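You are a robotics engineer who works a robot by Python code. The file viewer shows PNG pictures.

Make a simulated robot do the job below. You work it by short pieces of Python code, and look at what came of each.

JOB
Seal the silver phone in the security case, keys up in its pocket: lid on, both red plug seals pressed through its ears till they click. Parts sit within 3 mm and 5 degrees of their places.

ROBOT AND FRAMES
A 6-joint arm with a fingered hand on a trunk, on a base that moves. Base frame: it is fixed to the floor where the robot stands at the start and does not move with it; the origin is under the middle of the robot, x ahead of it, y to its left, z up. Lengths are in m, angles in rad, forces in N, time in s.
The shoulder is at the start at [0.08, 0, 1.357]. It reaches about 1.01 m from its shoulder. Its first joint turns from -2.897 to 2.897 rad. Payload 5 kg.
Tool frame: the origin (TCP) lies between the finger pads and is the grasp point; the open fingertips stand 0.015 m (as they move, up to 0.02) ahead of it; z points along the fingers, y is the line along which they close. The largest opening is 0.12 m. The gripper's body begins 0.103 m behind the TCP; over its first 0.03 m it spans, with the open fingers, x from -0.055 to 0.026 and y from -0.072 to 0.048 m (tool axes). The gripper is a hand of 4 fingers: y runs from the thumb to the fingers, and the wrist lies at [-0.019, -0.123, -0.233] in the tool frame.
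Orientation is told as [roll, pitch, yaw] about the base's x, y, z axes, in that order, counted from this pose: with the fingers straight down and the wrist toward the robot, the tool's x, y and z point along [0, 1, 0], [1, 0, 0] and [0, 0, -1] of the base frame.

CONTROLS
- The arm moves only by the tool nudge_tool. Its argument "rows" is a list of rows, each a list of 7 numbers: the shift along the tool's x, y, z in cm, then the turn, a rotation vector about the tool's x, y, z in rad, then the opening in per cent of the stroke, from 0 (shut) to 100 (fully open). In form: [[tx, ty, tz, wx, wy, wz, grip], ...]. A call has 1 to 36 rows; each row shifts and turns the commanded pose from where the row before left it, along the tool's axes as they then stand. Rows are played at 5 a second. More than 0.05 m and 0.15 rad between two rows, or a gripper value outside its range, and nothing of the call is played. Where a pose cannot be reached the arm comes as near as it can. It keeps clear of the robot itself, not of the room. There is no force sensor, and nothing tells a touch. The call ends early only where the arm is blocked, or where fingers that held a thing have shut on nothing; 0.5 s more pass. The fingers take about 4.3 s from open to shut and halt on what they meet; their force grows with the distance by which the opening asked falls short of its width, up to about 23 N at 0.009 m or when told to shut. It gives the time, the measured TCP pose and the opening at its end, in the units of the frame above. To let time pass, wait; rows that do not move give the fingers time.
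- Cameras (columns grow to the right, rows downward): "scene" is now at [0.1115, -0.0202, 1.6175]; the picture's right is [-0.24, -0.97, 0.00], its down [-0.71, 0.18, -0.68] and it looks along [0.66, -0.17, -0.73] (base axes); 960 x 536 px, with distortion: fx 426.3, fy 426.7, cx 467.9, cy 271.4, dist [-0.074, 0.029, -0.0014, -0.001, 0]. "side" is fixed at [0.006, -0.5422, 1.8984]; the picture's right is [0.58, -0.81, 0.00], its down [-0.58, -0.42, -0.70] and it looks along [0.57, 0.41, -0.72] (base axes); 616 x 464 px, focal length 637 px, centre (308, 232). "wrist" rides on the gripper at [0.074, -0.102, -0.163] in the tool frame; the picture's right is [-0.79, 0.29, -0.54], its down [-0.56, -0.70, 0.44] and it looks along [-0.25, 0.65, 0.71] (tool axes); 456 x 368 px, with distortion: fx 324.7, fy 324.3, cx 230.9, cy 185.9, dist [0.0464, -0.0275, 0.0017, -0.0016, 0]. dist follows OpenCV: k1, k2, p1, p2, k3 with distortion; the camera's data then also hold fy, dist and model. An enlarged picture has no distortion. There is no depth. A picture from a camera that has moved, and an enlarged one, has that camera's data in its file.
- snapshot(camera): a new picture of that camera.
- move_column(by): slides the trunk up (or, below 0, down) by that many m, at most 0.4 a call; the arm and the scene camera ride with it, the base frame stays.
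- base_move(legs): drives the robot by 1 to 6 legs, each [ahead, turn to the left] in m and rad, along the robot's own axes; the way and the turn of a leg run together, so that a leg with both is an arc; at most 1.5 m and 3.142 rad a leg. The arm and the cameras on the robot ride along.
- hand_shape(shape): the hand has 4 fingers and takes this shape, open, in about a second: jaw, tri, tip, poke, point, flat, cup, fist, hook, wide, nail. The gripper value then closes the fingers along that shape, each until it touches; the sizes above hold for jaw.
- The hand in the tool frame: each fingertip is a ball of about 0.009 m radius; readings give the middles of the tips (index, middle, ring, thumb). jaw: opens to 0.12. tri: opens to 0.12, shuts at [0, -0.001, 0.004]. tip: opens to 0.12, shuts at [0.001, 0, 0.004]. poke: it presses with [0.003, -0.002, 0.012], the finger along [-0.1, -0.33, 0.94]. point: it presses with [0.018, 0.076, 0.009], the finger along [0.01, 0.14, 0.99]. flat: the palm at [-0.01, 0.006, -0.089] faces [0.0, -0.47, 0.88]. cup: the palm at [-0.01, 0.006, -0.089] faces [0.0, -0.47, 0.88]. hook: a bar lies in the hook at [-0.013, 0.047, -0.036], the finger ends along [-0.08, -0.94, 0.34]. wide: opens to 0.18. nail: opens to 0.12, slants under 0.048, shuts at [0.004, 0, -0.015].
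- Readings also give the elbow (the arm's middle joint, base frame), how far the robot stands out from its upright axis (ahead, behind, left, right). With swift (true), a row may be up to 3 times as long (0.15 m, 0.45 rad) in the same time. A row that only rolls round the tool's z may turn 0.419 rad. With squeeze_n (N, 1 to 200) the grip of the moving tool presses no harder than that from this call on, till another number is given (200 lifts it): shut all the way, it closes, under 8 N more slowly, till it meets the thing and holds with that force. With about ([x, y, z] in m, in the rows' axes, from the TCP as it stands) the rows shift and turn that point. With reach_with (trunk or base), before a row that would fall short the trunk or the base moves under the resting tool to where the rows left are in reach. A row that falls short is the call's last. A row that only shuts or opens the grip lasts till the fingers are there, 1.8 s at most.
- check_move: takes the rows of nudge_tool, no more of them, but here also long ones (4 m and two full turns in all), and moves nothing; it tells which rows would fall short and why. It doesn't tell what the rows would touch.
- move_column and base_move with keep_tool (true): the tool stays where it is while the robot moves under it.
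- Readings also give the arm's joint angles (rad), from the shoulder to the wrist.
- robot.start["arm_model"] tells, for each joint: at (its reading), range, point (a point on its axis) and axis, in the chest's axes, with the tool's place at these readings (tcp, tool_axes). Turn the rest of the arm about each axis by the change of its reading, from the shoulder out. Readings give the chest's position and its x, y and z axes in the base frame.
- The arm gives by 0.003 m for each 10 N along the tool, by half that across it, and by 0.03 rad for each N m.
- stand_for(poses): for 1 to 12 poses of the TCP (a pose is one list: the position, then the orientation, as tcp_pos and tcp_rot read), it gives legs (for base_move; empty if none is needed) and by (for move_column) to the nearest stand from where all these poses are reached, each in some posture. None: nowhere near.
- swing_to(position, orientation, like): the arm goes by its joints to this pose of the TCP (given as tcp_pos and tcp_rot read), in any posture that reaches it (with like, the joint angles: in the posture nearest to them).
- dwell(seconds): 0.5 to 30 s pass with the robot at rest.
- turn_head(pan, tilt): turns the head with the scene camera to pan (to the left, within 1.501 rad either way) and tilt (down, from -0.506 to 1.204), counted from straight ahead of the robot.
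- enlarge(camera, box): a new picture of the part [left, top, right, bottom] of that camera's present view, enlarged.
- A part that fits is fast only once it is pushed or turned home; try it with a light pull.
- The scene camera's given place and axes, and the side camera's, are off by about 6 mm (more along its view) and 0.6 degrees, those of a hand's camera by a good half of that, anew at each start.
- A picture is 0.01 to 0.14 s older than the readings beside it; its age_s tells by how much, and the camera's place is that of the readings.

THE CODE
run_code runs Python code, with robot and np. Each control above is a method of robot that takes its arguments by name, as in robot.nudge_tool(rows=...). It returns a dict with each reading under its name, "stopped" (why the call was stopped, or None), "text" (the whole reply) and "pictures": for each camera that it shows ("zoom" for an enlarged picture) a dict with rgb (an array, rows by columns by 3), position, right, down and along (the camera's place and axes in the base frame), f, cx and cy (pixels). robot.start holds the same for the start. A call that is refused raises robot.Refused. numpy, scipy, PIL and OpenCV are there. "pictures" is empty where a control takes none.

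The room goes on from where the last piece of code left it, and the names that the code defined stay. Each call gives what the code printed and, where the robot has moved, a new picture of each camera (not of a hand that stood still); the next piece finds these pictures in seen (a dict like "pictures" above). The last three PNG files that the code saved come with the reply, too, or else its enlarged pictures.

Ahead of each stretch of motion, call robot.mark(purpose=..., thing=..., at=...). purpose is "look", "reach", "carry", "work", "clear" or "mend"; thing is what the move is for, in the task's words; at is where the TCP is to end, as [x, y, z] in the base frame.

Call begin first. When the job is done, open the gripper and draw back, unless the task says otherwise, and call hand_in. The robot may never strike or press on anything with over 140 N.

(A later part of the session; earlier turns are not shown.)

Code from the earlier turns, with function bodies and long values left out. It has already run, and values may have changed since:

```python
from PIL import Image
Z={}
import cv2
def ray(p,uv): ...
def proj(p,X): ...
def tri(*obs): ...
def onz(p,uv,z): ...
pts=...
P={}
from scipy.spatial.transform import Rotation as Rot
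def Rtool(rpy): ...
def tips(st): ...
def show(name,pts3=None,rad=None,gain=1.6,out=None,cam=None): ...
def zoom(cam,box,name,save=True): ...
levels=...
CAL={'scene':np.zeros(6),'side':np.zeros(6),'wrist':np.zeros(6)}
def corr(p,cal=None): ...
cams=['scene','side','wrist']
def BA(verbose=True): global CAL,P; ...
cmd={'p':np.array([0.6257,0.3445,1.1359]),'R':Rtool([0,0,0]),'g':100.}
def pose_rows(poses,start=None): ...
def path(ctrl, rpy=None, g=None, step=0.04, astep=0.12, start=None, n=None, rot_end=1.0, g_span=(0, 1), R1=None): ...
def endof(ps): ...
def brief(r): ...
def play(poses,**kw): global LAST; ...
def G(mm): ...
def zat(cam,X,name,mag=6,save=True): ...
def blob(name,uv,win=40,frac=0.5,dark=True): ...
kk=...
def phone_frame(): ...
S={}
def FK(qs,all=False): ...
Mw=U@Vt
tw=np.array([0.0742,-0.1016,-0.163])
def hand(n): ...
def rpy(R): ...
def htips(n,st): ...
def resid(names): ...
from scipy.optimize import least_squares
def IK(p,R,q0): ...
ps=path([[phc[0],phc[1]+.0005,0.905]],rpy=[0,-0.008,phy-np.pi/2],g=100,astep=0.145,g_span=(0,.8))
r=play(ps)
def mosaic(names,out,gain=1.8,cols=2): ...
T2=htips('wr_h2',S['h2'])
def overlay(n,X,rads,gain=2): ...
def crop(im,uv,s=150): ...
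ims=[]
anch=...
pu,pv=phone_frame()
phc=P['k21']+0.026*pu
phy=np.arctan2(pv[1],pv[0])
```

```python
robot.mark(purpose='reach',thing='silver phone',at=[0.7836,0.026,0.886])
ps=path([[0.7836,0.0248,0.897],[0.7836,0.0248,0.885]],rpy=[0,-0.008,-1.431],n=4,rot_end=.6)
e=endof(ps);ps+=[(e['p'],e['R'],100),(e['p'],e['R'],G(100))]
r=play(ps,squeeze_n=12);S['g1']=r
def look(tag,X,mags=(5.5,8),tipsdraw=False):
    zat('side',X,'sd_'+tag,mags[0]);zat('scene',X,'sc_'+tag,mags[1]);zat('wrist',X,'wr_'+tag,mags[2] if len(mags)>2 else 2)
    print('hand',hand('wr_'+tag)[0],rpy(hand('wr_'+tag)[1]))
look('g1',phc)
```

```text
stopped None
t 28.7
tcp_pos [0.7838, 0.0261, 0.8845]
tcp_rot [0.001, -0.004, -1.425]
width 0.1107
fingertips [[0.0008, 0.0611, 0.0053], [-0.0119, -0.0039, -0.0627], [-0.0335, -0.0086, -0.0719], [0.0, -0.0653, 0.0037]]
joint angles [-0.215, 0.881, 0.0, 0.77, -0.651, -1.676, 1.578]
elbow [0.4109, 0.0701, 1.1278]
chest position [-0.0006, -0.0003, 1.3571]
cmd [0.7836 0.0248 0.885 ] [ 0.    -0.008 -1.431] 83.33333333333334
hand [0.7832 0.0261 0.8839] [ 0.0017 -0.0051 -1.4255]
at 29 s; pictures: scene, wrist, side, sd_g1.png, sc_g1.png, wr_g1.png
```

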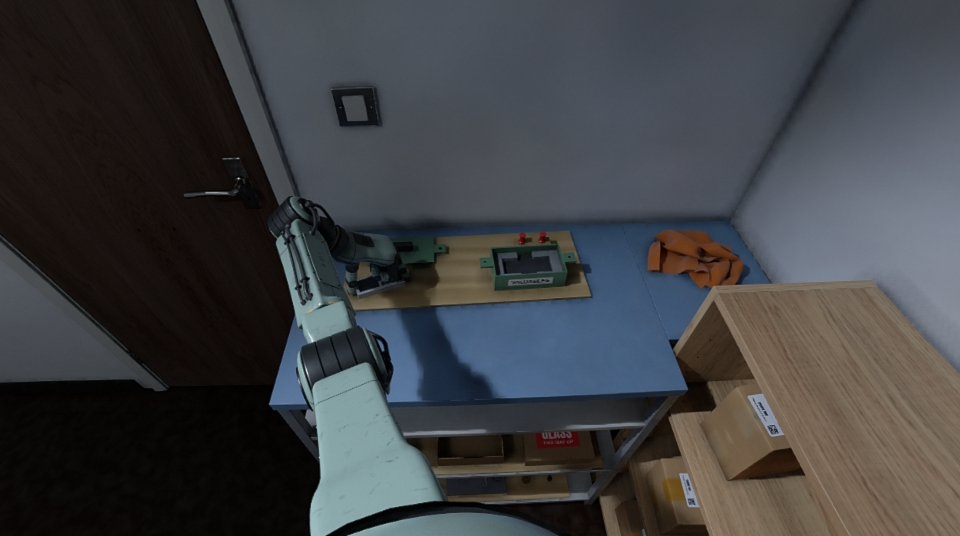

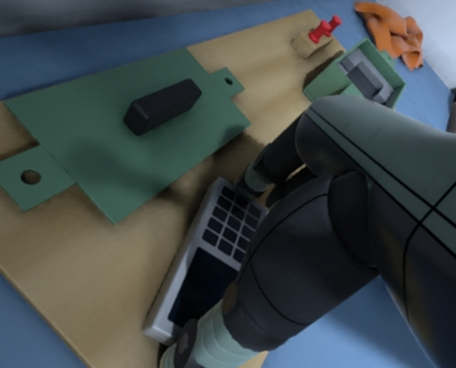

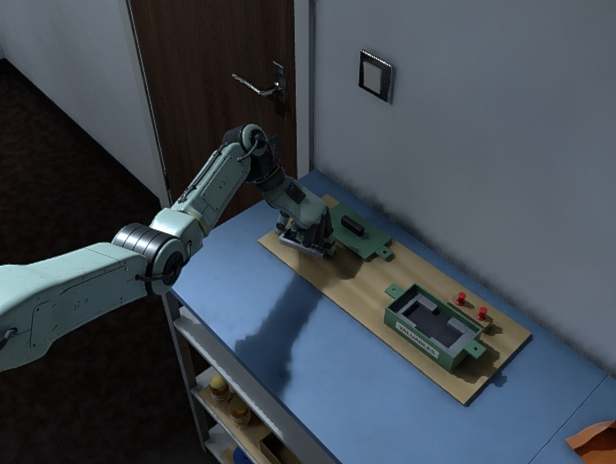

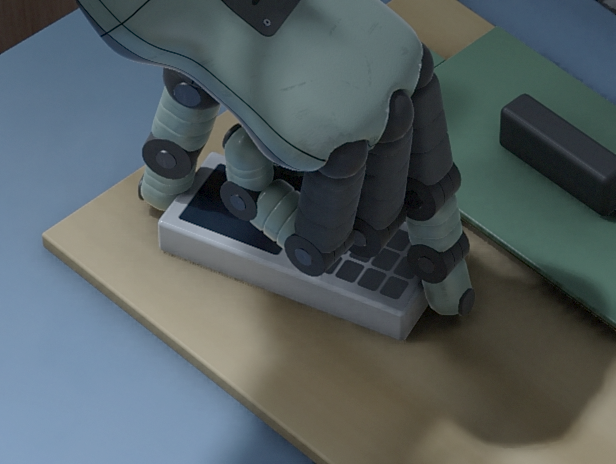

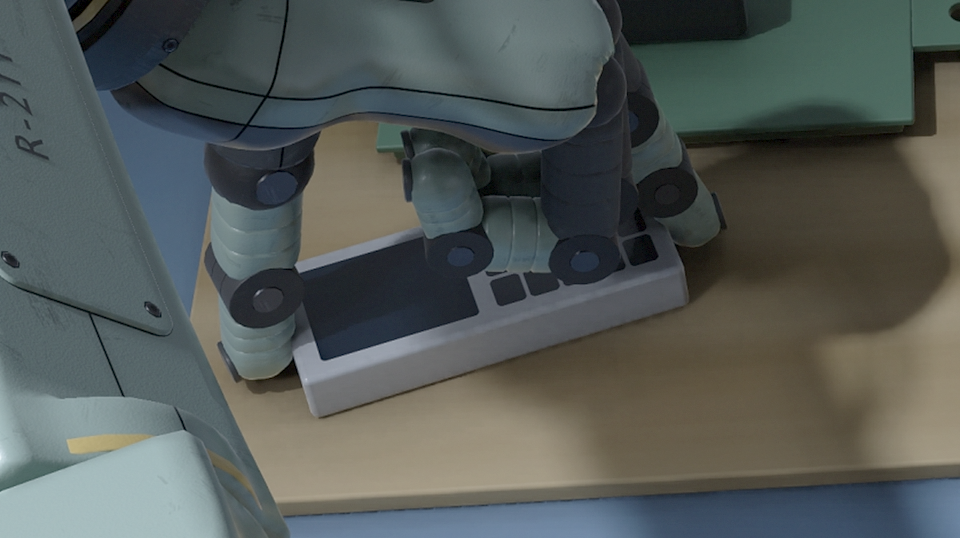

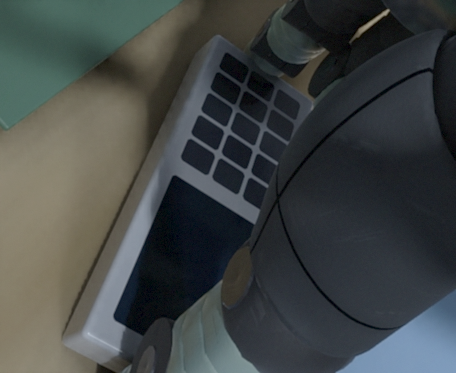

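```python
LOG=[('wr0',robot.start,np.array([0.6257,0.3445,1.1359]),Rtool([0,0,0])),('wr_h1',S['h1'],np.array([0.7878,0.0243,0.915]),Rtool([0,0,.146])),('wr_h2',S['h2'],np.array([0.786,0.0253,0.905]),Rtool([0,-.008,-1.4219])),('wr_g1',S['g1'],cmd['p'].copy(),cmd['R'].copy())]
def lag():
    for n,st,p,R in LOG:
        qc,_=IK(p,R,st['joint angles']);qh,_=IK(*hand(n),st['joint angles']);print(n,np.round(qc,3),np.round((qh-qc)*1e3,1),np.round((np.array(st['joint angles'])-qc)*1e3,1))
lag()
T=htips('wr_g1',S['g1']);print(T[[0,3]],P['board_FL'][2])
zat('scene',T[0],'sc_g1i',16,False);zat('scene',T[3],'sc_g1t',16,False);zat('side',T[0],'sd_g1i',14,False);zat('side',T[3],'sd_g1t',14,False)
ims=[]
for n,i in [('sc_g1i',0),('sc_g1t',3),('sd_g1i',0),('sd_g1t',3)]:
    uv=proj(corr(Z[n]),T[i])[0];ims.append(crop(overlay(n,[T[i]],[.009 if i==0 else .0102]),uv,200))
Image.fromarray(np.vstack([np.hstack(ims[:2]),np.hstack(ims[2:])])).save('m2.png')
print(proj(corr(Z['wr_g1']),np.array([P[k] for k in kk])))
```

```text
wr0 [-0.656  0.802  0.     1.777 -0.417 -2.006  0.366] [-1.5  3.4  0.  -6.8  0.1  1.5  2. ] [-0.4  0.8  0.  -0.2  1.6  0.7  0.5]
wr_h1 [ 0.021  0.605  0.     1.388  0.103 -1.355 -0.156] [ 1.8 -1.4  0.  -1.   0.2  2.7  0.3] [-0.5 -2.7  0.   3.  -1.8 -1.3  2.4]
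wr_h2 [-0.215  0.896  0.     0.799 -0.66  -1.71   1.547] [-1.3 -1.9  0.   6.8 -0.9 -1.4 -7.2] [ 0.  -6.2  0.  12.5  1.7 -0.2 -5.8]
wr_g1 [-0.215  0.892  0.     0.75  -0.656 -1.673  1.587] [-1.  -5.7  0.   9.2  2.6  1.4 -4.3] [  0.2 -10.7   0.   19.9   4.7  -3.2  -9.4]
[[ 0.7928 -0.0342  0.8789]
 [ 0.7738  0.0907  0.8799]] 0.8690542085700023
[[203.853  151.5619]
 [263.729  190.3519]
 [239.4248  62.8477]
 [291.9648  99.9012]
 [250.9251 123.9128]]
at 29 s; pictures: m2.png
```

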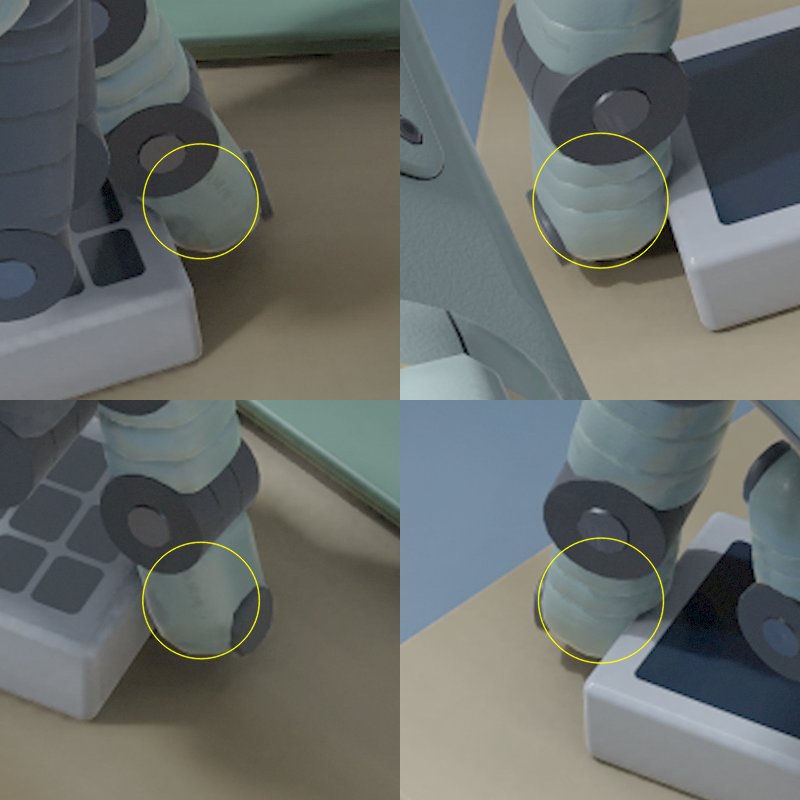

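```python
def case_frame():
    c=(P['case_holeL']+P['case_holeR'])/2;u=P['case_holeL']-P['case_holeR'];u[2]=0;u/=np.linalg.norm(u);v=np.cross(u,[0,0,1]);return c,u,v,np.arctan2(v[1],v[0])
cc,cu,cv_,cyaw=case_frame();print(cc,cyaw)
t=cc-0.002*cu
robot.mark(purpose='carry',thing='silver phone',at=[float(t[0]),float(t[1]),0.916])
ps=path([[0.7836,0.0248,1.0],[t[0],t[1],1.0],[t[0],t[1]-.001,0.941]],rpy=[0,-0.008,cyaw-np.pi/2-0.005],step=0.034)
r=play(ps);S['c1']=r
look('c1',cc,(4.5,8,2))
```

```text
[ 0.7327 -0.3078  0.919 ] -0.17046086032799249
stopped None
t 32.4
tcp_pos [0.731, -0.3126, 0.94]
tcp_rot [0.001, -0.012, -1.748]
width 0.1107
fingertips [[0.0008, 0.0611, 0.0053], [-0.0115, -0.0012, -0.0686], [-0.0338, -0.0052, -0.0777], [0.0, -0.0653, 0.0037]]
joint angles [0.276, 0.885, 0.0, 0.927, -0.658, -1.7, 1.346]
elbow [0.4066, -0.0942, 1.1296]
chest position [-0.0003, -0.0006, 1.357]
cmd [ 0.7324 -0.3108  0.941 ] [ 0.     -0.008  -1.7463] 83.33333333333334
hand [ 0.7316 -0.3107  0.9398] [ 0.0016 -0.0104 -1.7451]
at 32 s; pictures: scene, wrist, side, sd_c1.png, sc_c1.png, wr_c1.png
```

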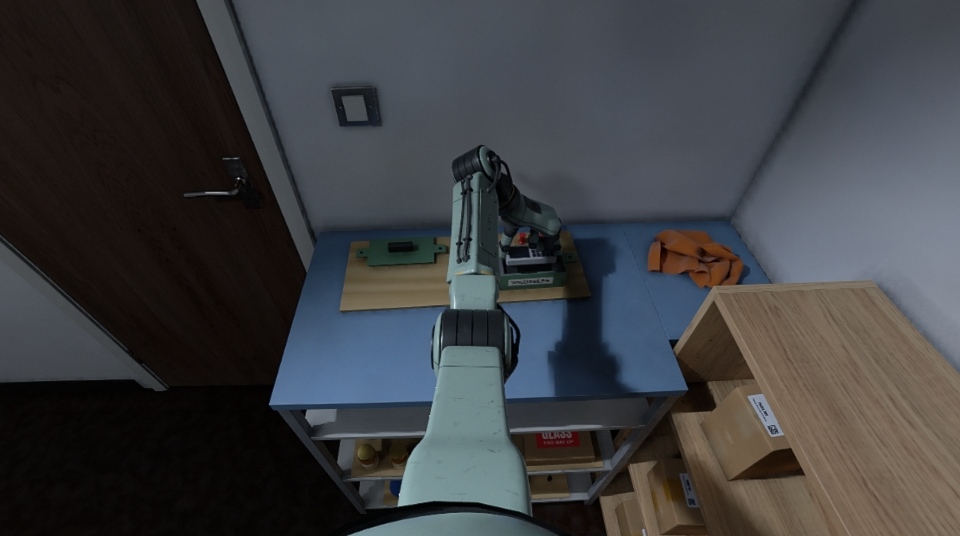

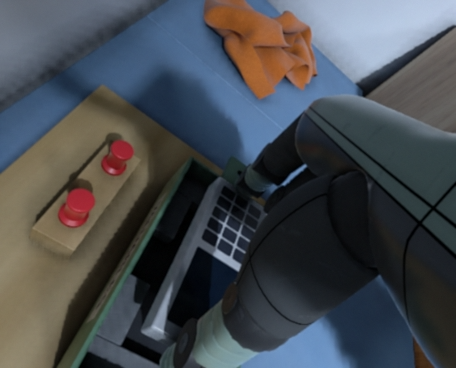

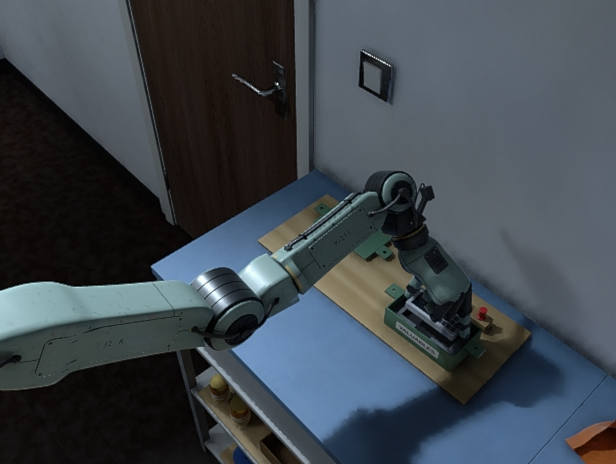

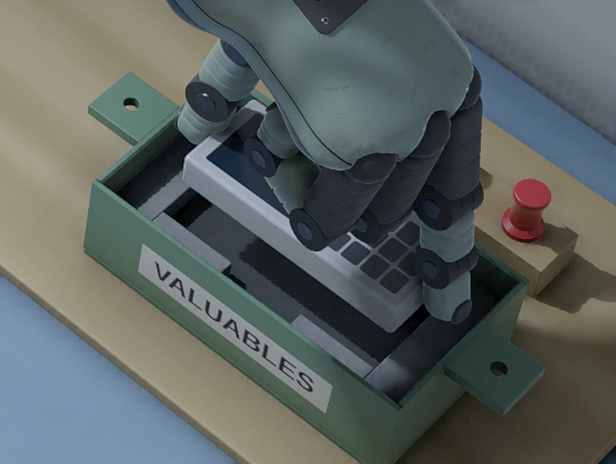

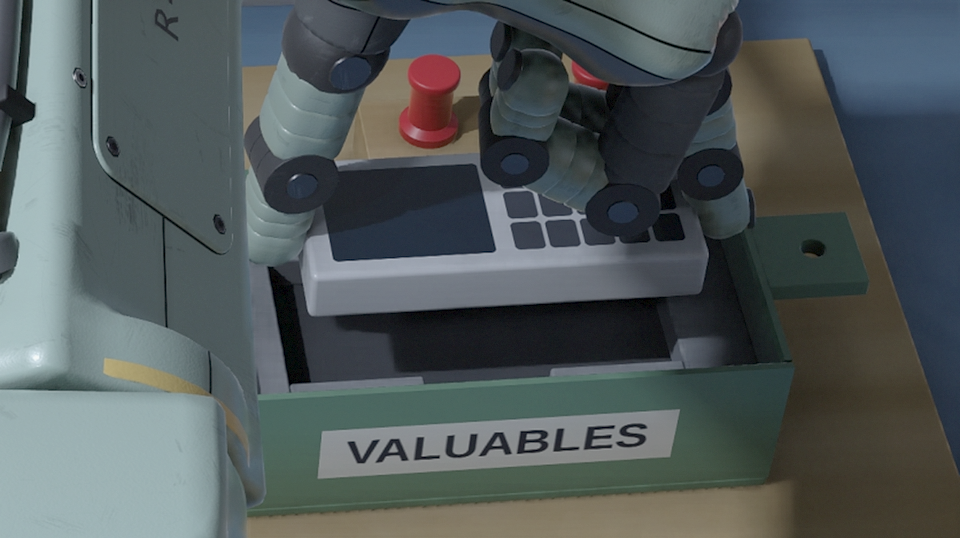

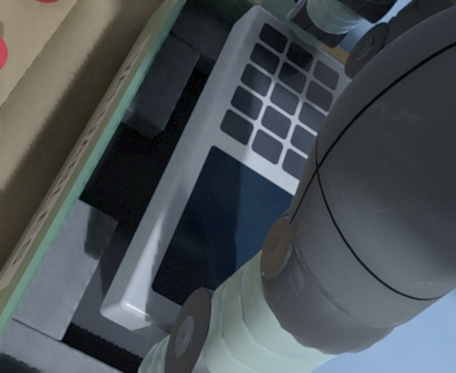

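```python
pitch_u=np.linalg.norm(P['k00']+P['k02']-P['k40']-P['k42'])/8;pitch_v=np.linalg.norm(P['k00']-P['k02']+P['k40']-P['k42'])/4;print(pitch_u,pitch_v)
zt=P['k21'][2];zb=P['board_FL'][2]
for n,uv,z in [('sc_ph',(450,167),zt-.0005),('sc_ph',(520,386),zb+.0005),('sc_ph',(196,335),zt-.001),('sc_ph',(758,168),zt-.001),('sd_ph',(350,154),zt-.0005),('sd_ph',(260,319),zb+.0005),('sd_ph',(110,143),zt-.0005),('sd_ph',(506,330),zb+.0005)]:
    d=onz(corr(Z[n]),uv,z)-P['k21'];print(n,uv,np.round([d@pv*1e3,d@pu*1e3],1))
def key(c,r): return np.array([(1-r)*pitch_v,-0.0257+(2-c)*pitch_u,0])
def fitpose(obs,p0,yaw0,fix=None):
    def f(x):
        R=Rot.from_euler('xyz',x[3:]).as_matrix()
        r=np.concatenate([proj(corr(Z[n]),x[:3]+R@m)[0]-uv for n,uv,m in obs])
        return r if fix is None else np.r_[r,fix(x)]
    s=least_squares(f,np.r_[p0,0,0,yaw0],x_scale=.001);print('res',np.round(s.fun,1));return s.x
def incase(X): d=X-cc;return np.round(np.array([d@cv_,d@cu,d[2]])*1e3,1)
obs=[('sc_c1',(527.5,235),key(0,2)),('sc_c1',(562.5,233.5),key(1,2)),('sc_c1',(667,227.5),key(4,2)),('sc_c1',(521,204.5),key(0,1)),
('sd_c1',(394,280),key(4,2)),('sd_c1',(374.5,266),key(3,2)),('sd_c1',(355,252.5),key(2,2)),('sd_c1',(391.5,250),key(3,1)),
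('wr_c1',(236,127),key(0,0)),('wr_c1',(266,147),key(0,1)),('wr_c1',(272,37),key(4,0)),('wr_c1',(325,74),key(4,2)),('wr_c1',(284,97),key(2,1))]
x=fitpose(obs,cc+[0,0,.02],cyaw);print(incase(x[:3]),x[3:5],x[5]-cyaw)
zat('wrist',P['sealL']-[0,0,.01],'wr_c1L',6,False);zat('wrist',P['sealR']-[0,0,.01],'wr_c1R',6,False);zat('wrist',P['case_BR'],'wr_c1B',6,False)
for k,n in [('sealL','wr_c1L'),('sealR','wr_c1R'),('case_BR','wr_c1B')]: print(k,proj(corr(Z[n]),P[k]))
mosaic(['wr_c1L','wr_c1R','wr_c1B'],'m1')
```

```text
0.009736328539243866 0.011993903346705371
sc_ph (450, 167) [22.4 25.9]
sc_ph (520, 386) [-22.7  26.4]
sc_ph (196, 335) [-0.6 80.5]
sc_ph (758, 168) [ -0.4 -29.1]
sd_ph (350, 154) [23.  25.3]
sd_ph (260, 319) [-23.3  26.2]
sd_ph (110, 143) [-0.9 79.9]
sd_ph (506, 330) [  1.  -28.9]
res [-1.4  0.2 -1.7 -0.1 -2.5  0.8 -3.7  3.9 -0.4  0.7 -0.4  0.5 -0.4 -0.2 -0.5  1.4  0.4 -2.1  3.1 -4.4 -2.2 -0.3  1.6 -4.6  0.7 -1.8]
[ 0.8 -2.8 22.2] [0.0214 0.1121] 0.012076006318660126
sealL [[249.344  143.5741]]
sealR [[251.9118 143.5142]]
case_BR [[227.1133 185.7663]]
at 32 s; pictures: m1.png
```

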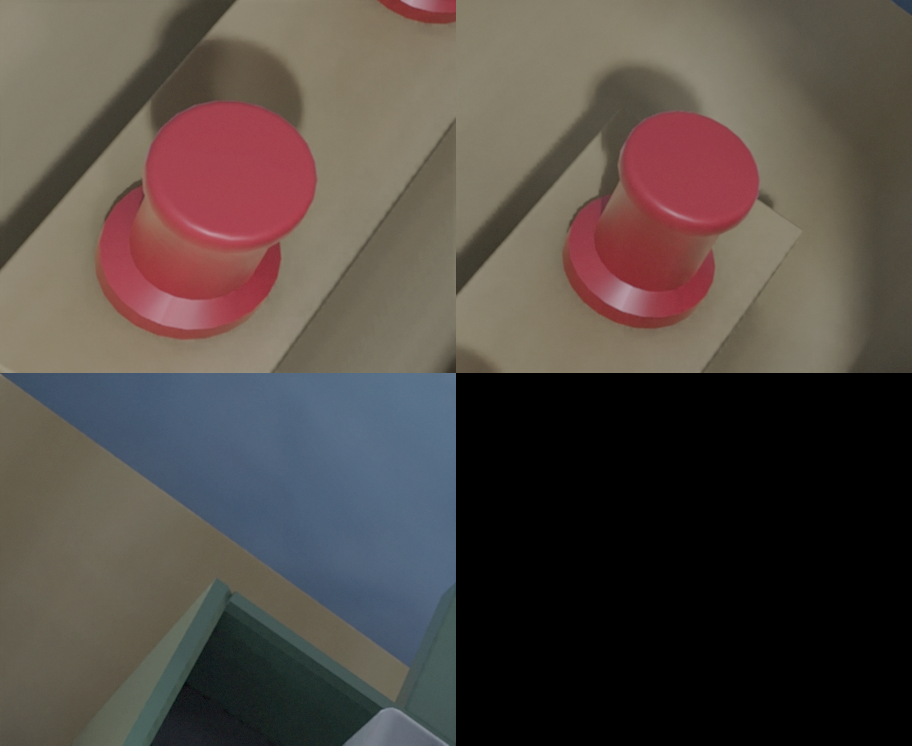

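```python
pts['sealL']+=(('wr_c1L',(232,169)),);pts['sealR']+=(('wr_c1R',(235,168)),);pts['case_BR']+=(('wr_c1B',(218,205)),)
BA(False);resid(['wr'])
cc,cu,cv_,cyaw=case_frame();print(cc,cyaw,P['sealL'],P['sealR'],P['board_FL'],np.linalg.norm(P['case_holeL']-P['case_holeR']))
x=fitpose(obs,cc+[0,0,.02],cyaw);print(incase(x[:3]),x[3:5],x[5]-cyaw)
x=fitpose(obs[:8],cc+[0,0,.02],cyaw);print(incase(x[:3]),x[3:5],x[5]-cyaw)
print(proj(corr(Z['sc_c1']),np.array([P[k] for k in ['case_holeR','lab_TL','lab_TR','lab_BL','lab_BR','sealL']])))
zoom('wrist',[120,165,300,350],'wr_c1p');zat('scene',cc+[0,0,.01],'sc_c1p',13);zat('side',cc+[0,0,.01],'sd_c1p',7)
```

```text
{'scene': array([-0.0078,  0.0066,  0.0168, -0.0067, -0.0022,  0.0046]), 'side': array([-0.0003,  0.0016,  0.0161,  0.0022, -0.004 , -0.0013]), 'wrist': array([ 0.0035, -0.0016, -0.0013, -0.0027,  0.0041, -0.0024])} 64.98714370915884 356
case_BR wr_c1B [-0.  -0.1]
sealL wr_h2d [-0.2  0.3]
sealL wr_c1L [-0.2  0.3]
sealR wr_h2d [-1.6  0.5]
sealR wr_c1R [ 0.8 -2.9]
lid_holeL wr_h1a [ 0.1 -2. ]
lid_holeL wr_h2b [0.3 0. ]
lid_holeR wr_ph0 [-1.  -0.3]
lid_holeR wr_h1d [-0.9  0.5]
lid_holeR wr_h2c [ 0.  -0.5]
lid_FR wr_ph0 [-1.   2.3]
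lid_BR wr_h2c [0.3 0.3]
board_BL wr_h1e [ 0.3 -0.7]
board_FL wr_h1e [-0.6  0.1]
k00 wr_h1c [ 0.5 -1.2]
k00 wr_h2a [0.2 0.2]
k02 wr_ph0 [ 1.6 -0.6]
k02 wr_h1c [-0.3  1.2]
k02 wr_h2a [-0.5  0.1]
k40 wr_ph0 [ 1.  -0.3]
k40 wr_h2a [-0.2  0.8]
k42 wr_ph0 [ 0.9 -0.5]
k42 wr_h2a [-0.2  0.6]
k21 wr_ph0 [ 1.3 -0.4]
k21 wr_h2a [-0.2  0.3]
sc_hand0 [-4.9  1. ] mm
sc_hand0 [-2.3  0.9] mm
sc_hand0 [-3.1  1.5] mm
sd_hand0 [ 0.3 -2.1] mm
sd_hand0 [-0.9 -3. ] mm
sd_hand0 [-1.8 -0.7] mm
sd_hand0 [-1.6 -2.2] mm
wr_h1a [0.1 0.5] mm
wr_h1b [0.1 0.3] mm
sd_h1b [2.7 0.3] mm
sc_h2i [0.7 0. ] mm
sc_h2t [-1.7  0.9] mm
sd_h2i [1.  0.7] mm
sd_h2t [-1.7  0.4] mm
[ 0.7331 -0.3047  0.9194] -0.17100667679342307 [ 0.8193 -0.3224  0.9134] [ 0.8107 -0.371   0.9131] [0.7332 0.1208 0.87  ] 0.19070429262891286
res [-0.5 -0.2 -0.3 -0.6  0.6 -0.3 -1.5 -0.8  1.2  1.3  1.1  1.   1.2  0.4  2.4 -0.1 -0.5  0.5  0.3  0.9  0.9 -0.   0.8  1.1 -0.   2.4]
[ 1.6 -3.4 22.9] [-0.0024 -0.0143] -0.008059005293992255
res [-0.1  0.   0.1 -0.5  1.  -0.4 -1.5  0.  -0.1  0.9 -0.3  0.7 -0.4  0.   0.6 -0.3]
[ 0.3 -3.1 23.8] [0.0027 0.0069] 0.0002987904162367605
[[812.2885 248.1174]
 [321.1844 431.2807]
 [679.2704 409.0758]
 [317.2552 477.7714]
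 [670.2765 456.1747]
 [434.6103  71.9054]]
at 32 s; pictures: wr_c1p.png, sc_c1p.png, sd_c1p.png
```

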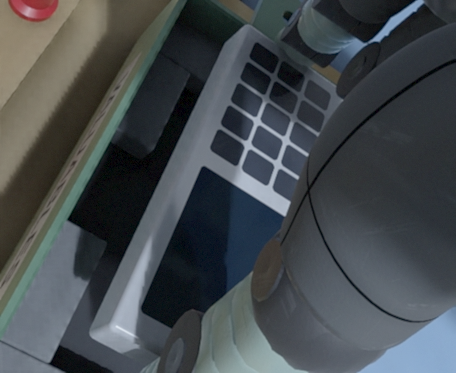

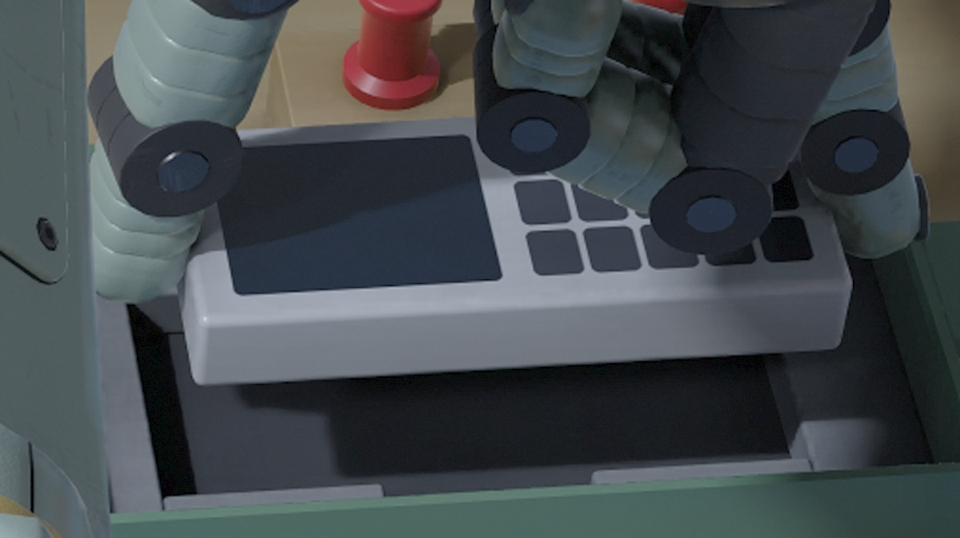

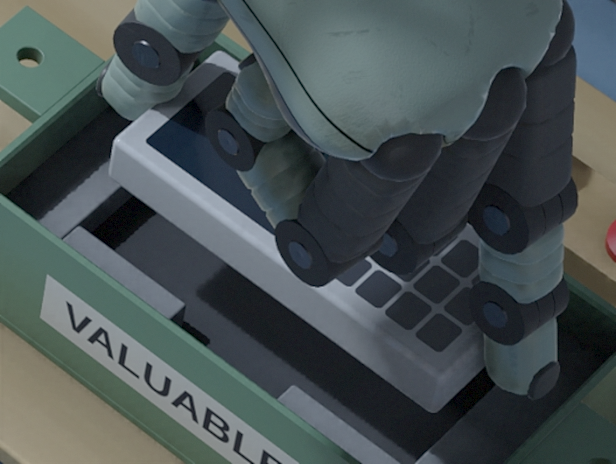

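```python
LOG.append(('wr_c1',S['c1'],cmd['p'].copy(),cmd['R'].copy()))
t=cmd['p']+0.0031*cu-0.0005*cv_
ps=path([t-[0,0,.003],t-[0,0,.021]],n=4)
r=play(ps);S['c2']=r
look('c2',cc-[0,0,.005],(7,13,2));LOG.append(('wr_c2',S['c2'],cmd['p'].copy(),cmd['R'].copy()))
```

```text
stopped None
t 33.5
tcp_pos [0.7314, -0.3083, 0.9198]
tcp_rot [0.001, -0.012, -1.746]
width 0.1108
fingertips [[0.0007, 0.0616, 0.0048], [-0.0115, -0.0012, -0.0686], [-0.0338, -0.0052, -0.0777], [-0.001, -0.0642, 0.0046]]
joint angles [0.271, 0.876, 0.0, 0.883, -0.656, -1.66, 1.382]
elbow [0.406, -0.0879, 1.126]
chest position [-0.0002, -0.0004, 1.357]
cmd [ 0.7324 -0.3076  0.92  ] [ 0.     -0.008  -1.7463] 83.33333333333334
hand [ 0.7319 -0.3069  0.9196] [ 0.0011 -0.0129 -1.7449]
at 34 s; pictures: scene, wrist, side, sd_c2.png, sc_c2.png, wr_c2.png
```

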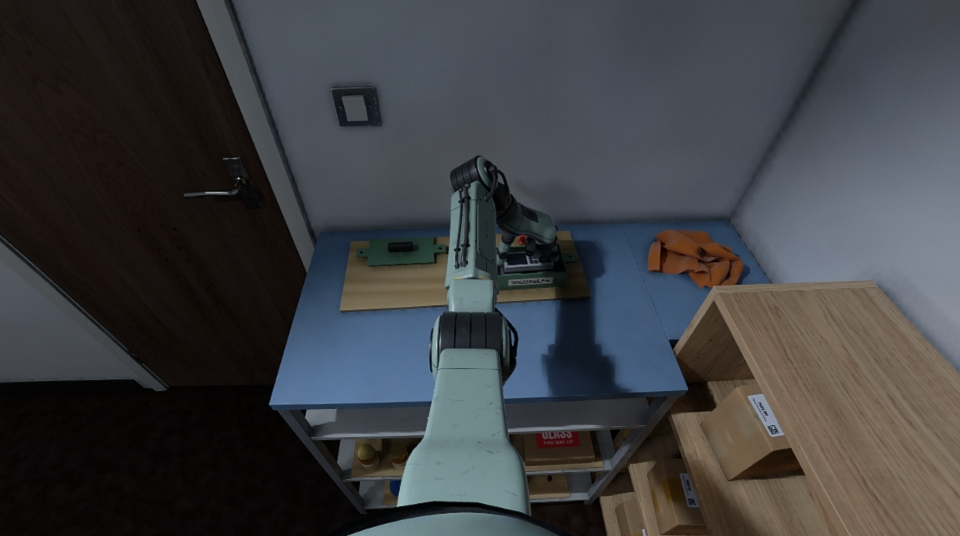

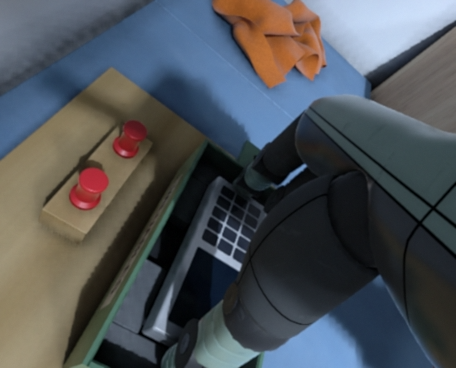

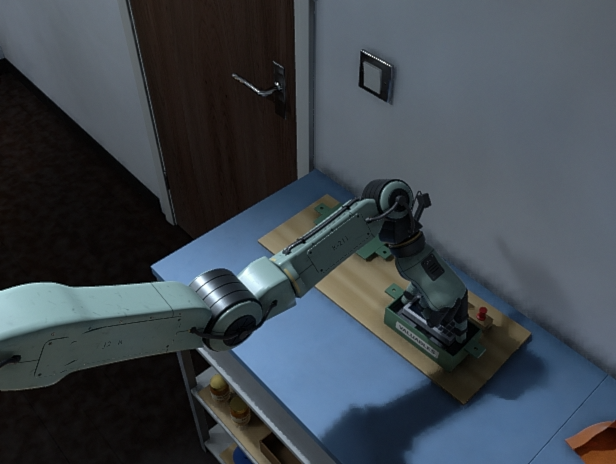

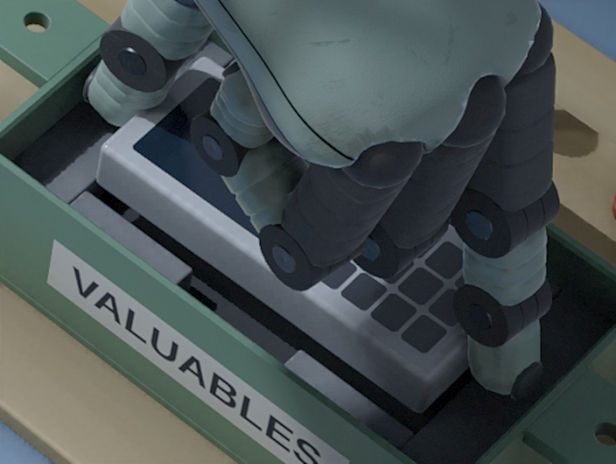

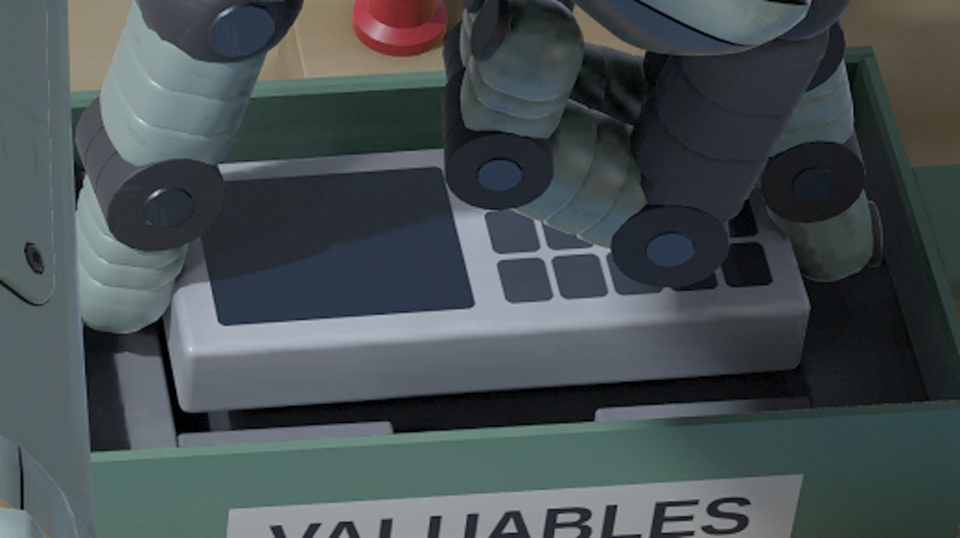

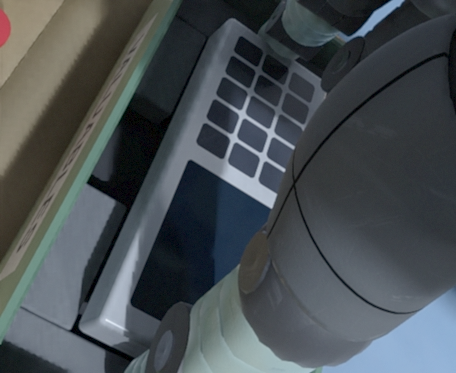

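```python
STOP={}  # tag -> dict(cam pose, reading, command)
def addstop(n,st,p,R): STOP[tuple(np.round(Z[n]['position'],4))]={'n':n,'st':st,'cmd':(p,R),'d':np.zeros(6)}
for l in LOG: addstop(*l)
def stopof(p):
    if not STOP: return None
    k=min(STOP,key=lambda k:np.linalg.norm(np.array(k)-p['position']))
    return k if np.linalg.norm(np.array(k)-p['position'])<0.0006 else None
def truehand(k,d=None):
    d=STOP[k]['d'] if d is None else d;p,R=hand(STOP[k]['n']);return p+d[:3],Rot.from_rotvec(d[3:]).as_matrix()@R
def corr(p,cal=None,D=None):
    c=(cal or CAL)[p['cam']]
    A=np.stack([p['right'],p['down'],p['along']],1);U,_,Vt=np.linalg.svd(A);A=U@Vt;pos=p['position']
    if p['cam']=='wrist':
        k=stopof(p)
        if k is not None:
            hp,hR=truehand(k,None if D is None else D[k]);pos=hp+hR@tw;A=hR@Mw
    B=A@Rot.from_rotvec(c[3:]).as_matrix()
    q=dict(p);q['position']=pos+A@c[:3];q['right'],q['down'],q['along']=B.T
    return q
K=lambda n:stopof(Z[n])
anch2=[('sc_hand0',(526,417),'wr0',0,.002),('sc_hand0',(611,400),'wr0',1,.002),('sc_hand0',(695,371),'wr0',2,.002),
('sd_hand0',(366,241),'wr0',0,.002),('sd_hand0',(405,259),'wr0',1,.002),('sd_hand0',(439,262),'wr0',2,.002),('sd_hand0',(151,397),'wr0',3,.002),
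('wr_h1a',(206,312),'wr_h1',0,.0008),('wr_h1b',(147,240),'wr_h1',3,.0015),('sd_h1b',(321,245),'wr_h1',3,.0015),
('sc_h2i',(491.6,271.7),'wr_h2',0,.001),('sc_h2t',(495.7,267.3),'wr_h2',3,.001),('sd_h2i',(316.1,240.4),'wr_h2',0,.001),('sd_h2t',(332.3,240.9),'wr_h2',3,.001)]
from scipy.sparse import lil_matrix
def BA(verbose=False):
    global CAL,P,cc,cu,cv_,cyaw
    keys=list(pts);sk=list(STOP);ns=len(sk);o=18+6*ns
    X0=np.array([tri(*[(corr(Z[n]),uv) for n,uv in pts[k]])[0] for k in keys])
    names=sorted(set(n for k in keys for n,_ in pts[k])|set(a[0] for a in anch2))
    idx={n:[(i,uv) for i,k in enumerate(keys) for m,uv in pts[k] if m==n] for n in names}
    cache={}
    def f(x):
        X=x[o:].reshape(-1,3);kx=x[:o].tobytes()
        if kx not in cache:
            if len(cache)>400: cache.clear()
            cal={c:x[6*i:6*i+6] for i,c in enumerate(cams)};D={k:x[18+6*i:24+6*i] for i,k in enumerate(sk)}
            C={n:corr(Z[n],cal,D) for n in names};r=[]
            for n,uv,w,i,s in anch2:
                k=K(w);hp,hR=truehand(k,D[k]);Xk=hp+hR@STOP[k]['st']['fingertips'][i]
                r+=list((proj(C[n],Xk)[0]-uv)*((Xk-C[n]['position'])@C[n]['along'])/C[n]['f']/s)
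            for c in cams: r+=list(cal[c]/((.55 if c=='wrist' else 1)*np.array([.004,.004,.007,.006,.006,.006])))
            for k in sk:
                hp,hR=truehand(k,D[k]);st=STOP[k]['st']
                r+=list(D[k]/np.array([.001]*3+[.002]*3))+list((hp-st['tcp_pos'])/.001)+list(Rot.from_matrix(hR@Rtool(st['tcp_rot']).T).as_rotvec()/.003)
            cache[kx]=(C,r)
        C,r=cache[kx];r=list(r)
        for n in names:
            if idx[n]: r+=list((proj(C[n],X[[i for i,_ in idx[n]]])-np.array([u for _,u in idx[n]])).ravel()/1.0)
        for L in levels:
            z=X[[keys.index(k) for k in L],2];r+=list((z-z.mean())/0.0003)
        return np.array(r)
    s=least_squares(f,np.r_[np.concatenate([CAL[c] for c in cams]+[STOP[k]['d'] for k in sk]),X0.ravel()],x_scale=0.001,max_nfev=12)
    CAL={c:s.x[6*i:6*i+6] for i,c in enumerate(cams)}
    for i,k in enumerate(sk): STOP[k]['d']=s.x[18+6*i:24+6*i]
    P=dict(zip(keys,s.x[o:].reshape(-1,3)));print(CAL,s.cost,len(s.fun))
    for k in sk:
        hp,hR=truehand(k);print(STOP[k]['n'],'-cam',np.round(STOP[k]['d']*1e3,1),'-read',np.round((hp-STOP[k]['st']['tcp_pos'])*1e3,1),'-cmd',np.round((hp-STOP[k]['cmd'][0])*1e3,1))
    cc,cu,cv_,cyaw=case_frame();print(cc,cyaw,P['sealL'],P['sealR'],P['board_FL'],np.linalg.norm(P['case_holeL']-P['case_holeR']))
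BA()
pitch_u=np.linalg.norm(P['k00']+P['k02']-P['k40']-P['k42'])/8;pitch_v=np.linalg.norm(P['k00']-P['k02']+P['k40']-P['k42'])/4;print(pitch_u,pitch_v)
obs=[('sc_c2',(524,280),key(0,2)),('sc_c2',(579.5,276),key(1,2)),('sc_c2',(746,264),key(4,2)),('sc_c2',(512,232),key(0,1)),
('sd_c2',(424,334),key(4,2)),('sd_c2',(393.5,312.5),key(3,2)),('sd_c2',(363.5,291.5),key(2,2)),('sd_c2',(420.5,286.5),key(3,1))]
x=fitpose(obs,cc+[0,0,.0],cyaw);print(incase(x[:3]),x[3:5],x[5]-cyaw)
for k in P:
    if k[:2] in('pk',): print(k,incase(P[k]))
```

```text
{'scene': array([-0.0056,  0.0065,  0.0107, -0.0082, -0.0024,  0.0057]), 'side': array([ 0.0011,  0.0022,  0.0063,  0.0016, -0.0049,  0.0007]), 'wrist': array([ 0.0043, -0.0007, -0.0019, -0.    ,  0.0011,  0.001 ])} 54.615135369918136 428
wr0 -cam [-0.4 -1.   0.2 -0.6 -0.7 -1. ] -read [0.2 1.  0.5] -cmd [0.2 0.7 0.4]
wr_h1 -cam [-1.1  0.3  0.3  0.8  0.6 -0. ] -read [ 0.9 -0.3 -0.2] -cmd [-1.2 -0.9 -0.8]
wr_h2 -cam [-0.1 -0.4 -1.2  1.9 -0.   0.8] -read [-0.1  1.2 -0.1] -cmd [-0.1  0.4 -0. ]
wr_g1 -cam [ 0.3 -0.   0.3  0.3  0.3  0.1] -read [-0.3  0.  -0.3] -cmd [-0.1  1.3 -0.8]
wr_c1 -cam [-0.  -1.5  0.7 -0.8 -0.2 -1.1] -read [0.6 0.4 0.4] -cmd [-0.8 -1.5 -0.6]
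wr_c2 -cam [-0.3 -0.7  0.1  0.3 -0.  -0.3] -read [ 0.3  0.7 -0.1] -cmd [-0.7  0.  -0.3]
[ 0.7321 -0.3075  0.9177] -0.17234120413351137 [ 0.8194 -0.3254  0.9111] [ 0.8105 -0.3745  0.911 ] [0.7324 0.1217 0.8682] 0.19214539769159575
0.009711548803009222 0.011942643855117339
res [ 0.6  0.1  0.2  0.2 -1.2  0.3  0.7  0.1 -0.6 -0.5 -0.  -0.3  0.4 -0.4  0.5  0.1]
[1.6 0.3 1.7] [-0.0214  0.0128] -0.002510499357662649
pk_BL [ 24.1  56.2 -17.3]
pk_BLw [ 41.8  56.  -17.6]
pk_BR [ 24.3 -55.7 -17. ]
pk_BRw [ 41.  -55.9 -16.7]
pk_FL [-24.7  55.8 -17.2]
pk_FR [-24.5 -55.9 -17.2]
at 34 s; pictures: none, as the robot has not moved
```

```python
t=cmd['p']-0.0009*cv_
ps=[(t-[0,0,.0015],cmd['R'],cmd['g']),(t-[0,0,.0032],cmd['R'],cmd['g']),(t-[0,0,.0047],cmd['R'],cmd['g'])]
r=play(ps);S['c3']=r
look('c3',cc-[0,0,.005],(7,13,2))
zat('wrist',P['pk_BL']-0.01*cu-0.005*cv_,'wr_c3b',4)
```

```text
stopped None
t 34.3
tcp_pos [0.7314, -0.3071, 0.9162]
tcp_rot [0.003, -0.012, -1.748]
width 0.1107
fingertips [[0.0011, 0.0621, 0.0054], [-0.0115, -0.0012, -0.0686], [-0.0338, -0.0052, -0.0777], [-0.0006, -0.0647, 0.0039]]
joint angles [0.269, 0.871, 0.0, 0.881, -0.656, -1.655, 1.388]
elbow [0.4021, -0.089, 1.1271]
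chest position [-0.0004, -0.0004, 1.3571]
cmd [ 0.7315 -0.3075  0.9153] [ 0.     -0.008  -1.7463] 83.33333333333334
hand [ 0.7306 -0.3061  0.9159] [ 0.0018 -0.012  -1.7456]
at 34 s; pictures: scene, wrist, side, sc_c3.png, wr_c3.png, wr_c3b.png
```

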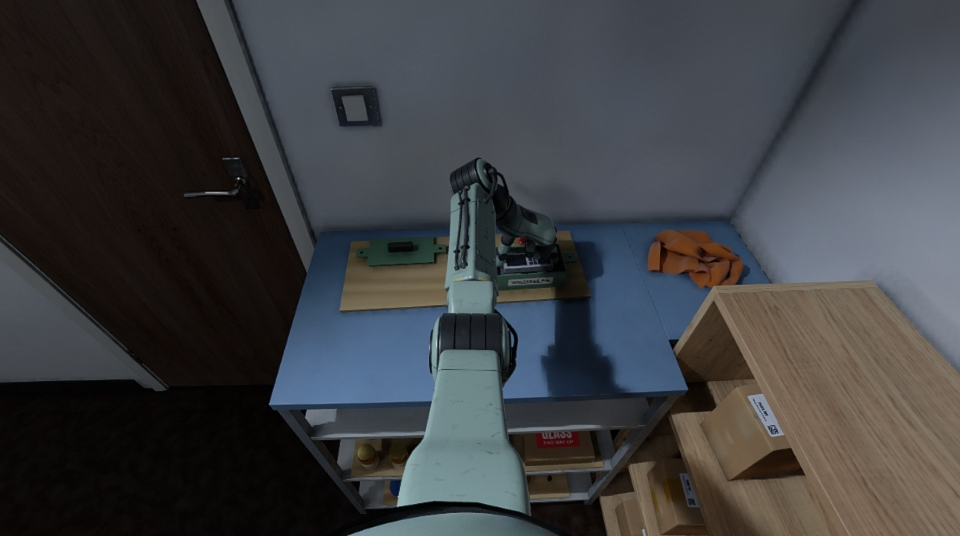

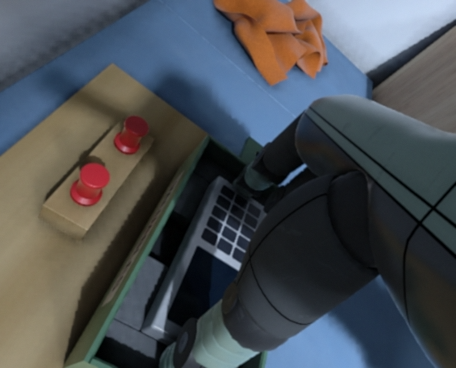

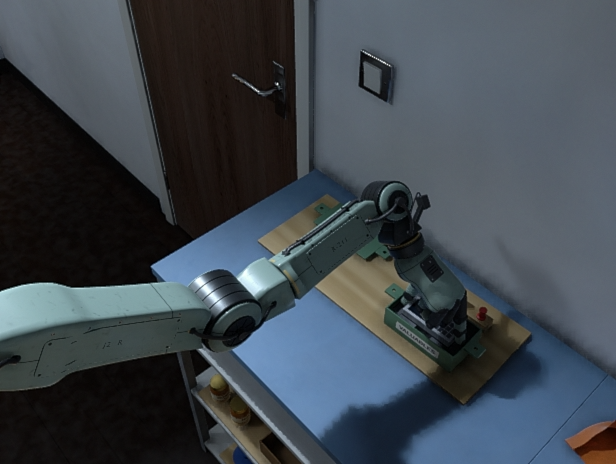

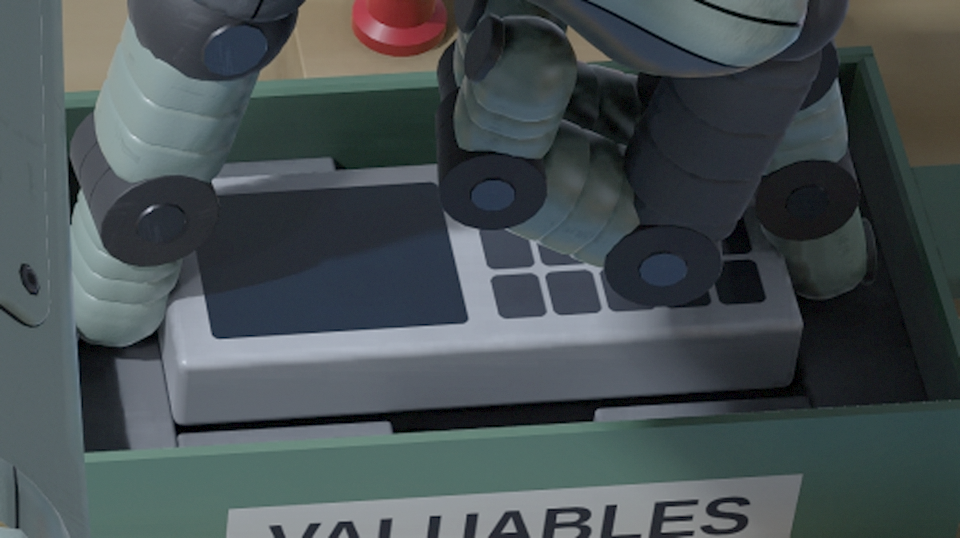

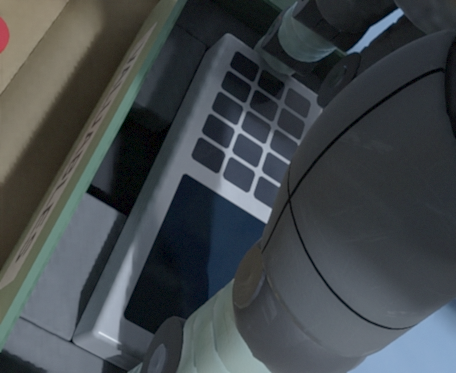

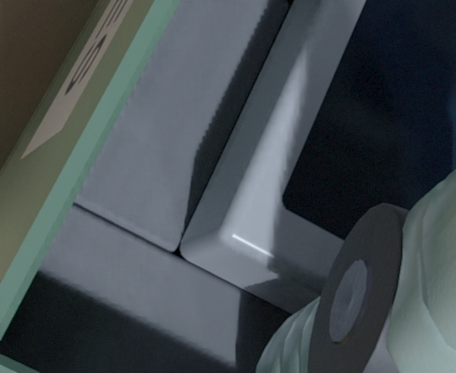

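```python
def track(n0,uv,n1,guess=(0,0),h=14,s=30):
    a=Z[n0]['rgb'].astype(np.float32).mean(2);b=Z[n1]['rgb'].astype(np.float32).mean(2)
    T=cv2.getRectSubPix(a,(2*h+1,2*h+1),(float(uv[0]),float(uv[1])));c=(float(uv[0]+guess[0]),float(uv[1]+guess[1]))
    W=cv2.getRectSubPix(b,(2*(h+s)+1,2*(h+s)+1),c);M=cv2.matchTemplate(W,T,cv2.TM_CCOEFF_NORMED)
    y,x=np.unravel_index(M[1:-1,1:-1].argmax(),(2*s-1,2*s-1));x+=1;y+=1
    dx=.5*(M[y,x-1]-M[y,x+1])/(M[y,x-1]-2*M[y,x]+M[y,x+1]);dy=.5*(M[y-1,x]-M[y+1,x])/(M[y-1,x]-2*M[y,x]+M[y+1,x])
    return (c[0]+x+dx-s,c[1]+y+dy-s)
obs3=[(n.replace('c2','c3'),track(n,uv,n.replace('c2','c3'),(-4,10),26,14),m) for n,uv,m in obs]
x=fitpose(obs3,cc,cyaw,lambda x:x[3:5]/.01);print(incase(x[:3]),x[3:5],x[5]-cyaw)
zat('side',P['pk_FL']-0.01*cu,'sd_c3l',14);zat('side',P['pk_FR']+0.01*cu,'sd_c3r',14);zat('wrist',P['pk_BR']+0.01*cu,'wr_c3r',5)
for n in ['sd_c3l','sd_c3r','wr_c3r']: show(n,gain=2.4)
```

```text
res [ 1.   0.3  0.5  0.2 -1.4  0.7  0.4 -0.3 -0.4 -0.3  0.1 -0.   0.5 -0.7  0.1 -0.4 -0.7  0.3]
[ 1.2  1.  -1.5] [-0.0067  0.0029] -0.00013946139986872885
at 34 s; pictures: sd_c3l.png, sd_c3r.png, wr_c3r.png
```

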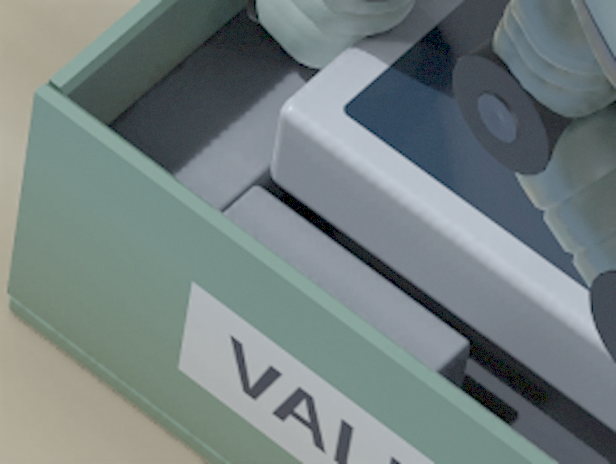

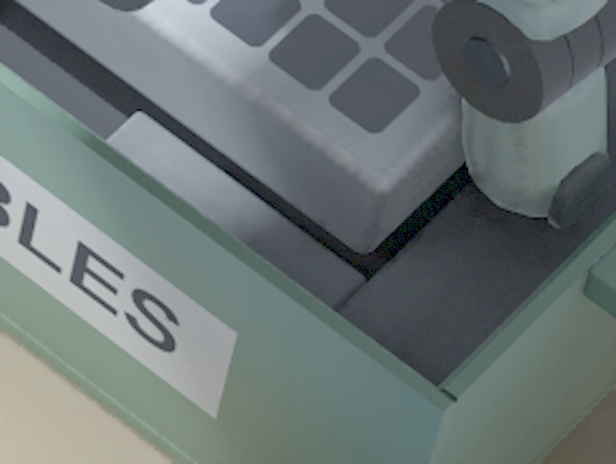

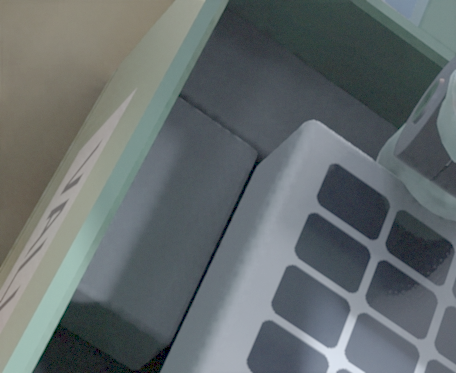

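```python
t=cmd['p']-0.0005*cv_-0.0007*cu-[0,0,.0008]
ps=[(t,cmd['R'],cmd['g']),(t,cmd['R'],G(114.5)),(t,cmd['R'],G(114.5))]
r=play(ps);S['c4']=r
look('c4',cc-[0,0,.005],(6,11,2))
```

```text
stopped None
t 35.1
tcp_pos [0.731, -0.3081, 0.9155]
tcp_rot [0.003, -0.012, -1.746]
width 0.1124
fingertips [[0.0008, 0.0632, 0.0051], [-0.0115, -0.0012, -0.0686], [-0.0338, -0.0052, -0.0777], [-0.0001, -0.0661, 0.003]]
joint angles [0.271, 0.867, 0.0, 0.883, -0.654, -1.655, 1.388]
elbow [0.4023, -0.0887, 1.1229]
chest position [-0.0005, -0.0004, 1.3571]
cmd [ 0.7309 -0.3081  0.9145] [ 0.     -0.008  -1.7463] 95.41666666666667
hand [ 0.7303 -0.3073  0.9155] [ 0.001  -0.0125 -1.7446]
at 35 s; pictures: scene, wrist, side, sd_c4.png, sc_c4.png, wr_c4.png
```

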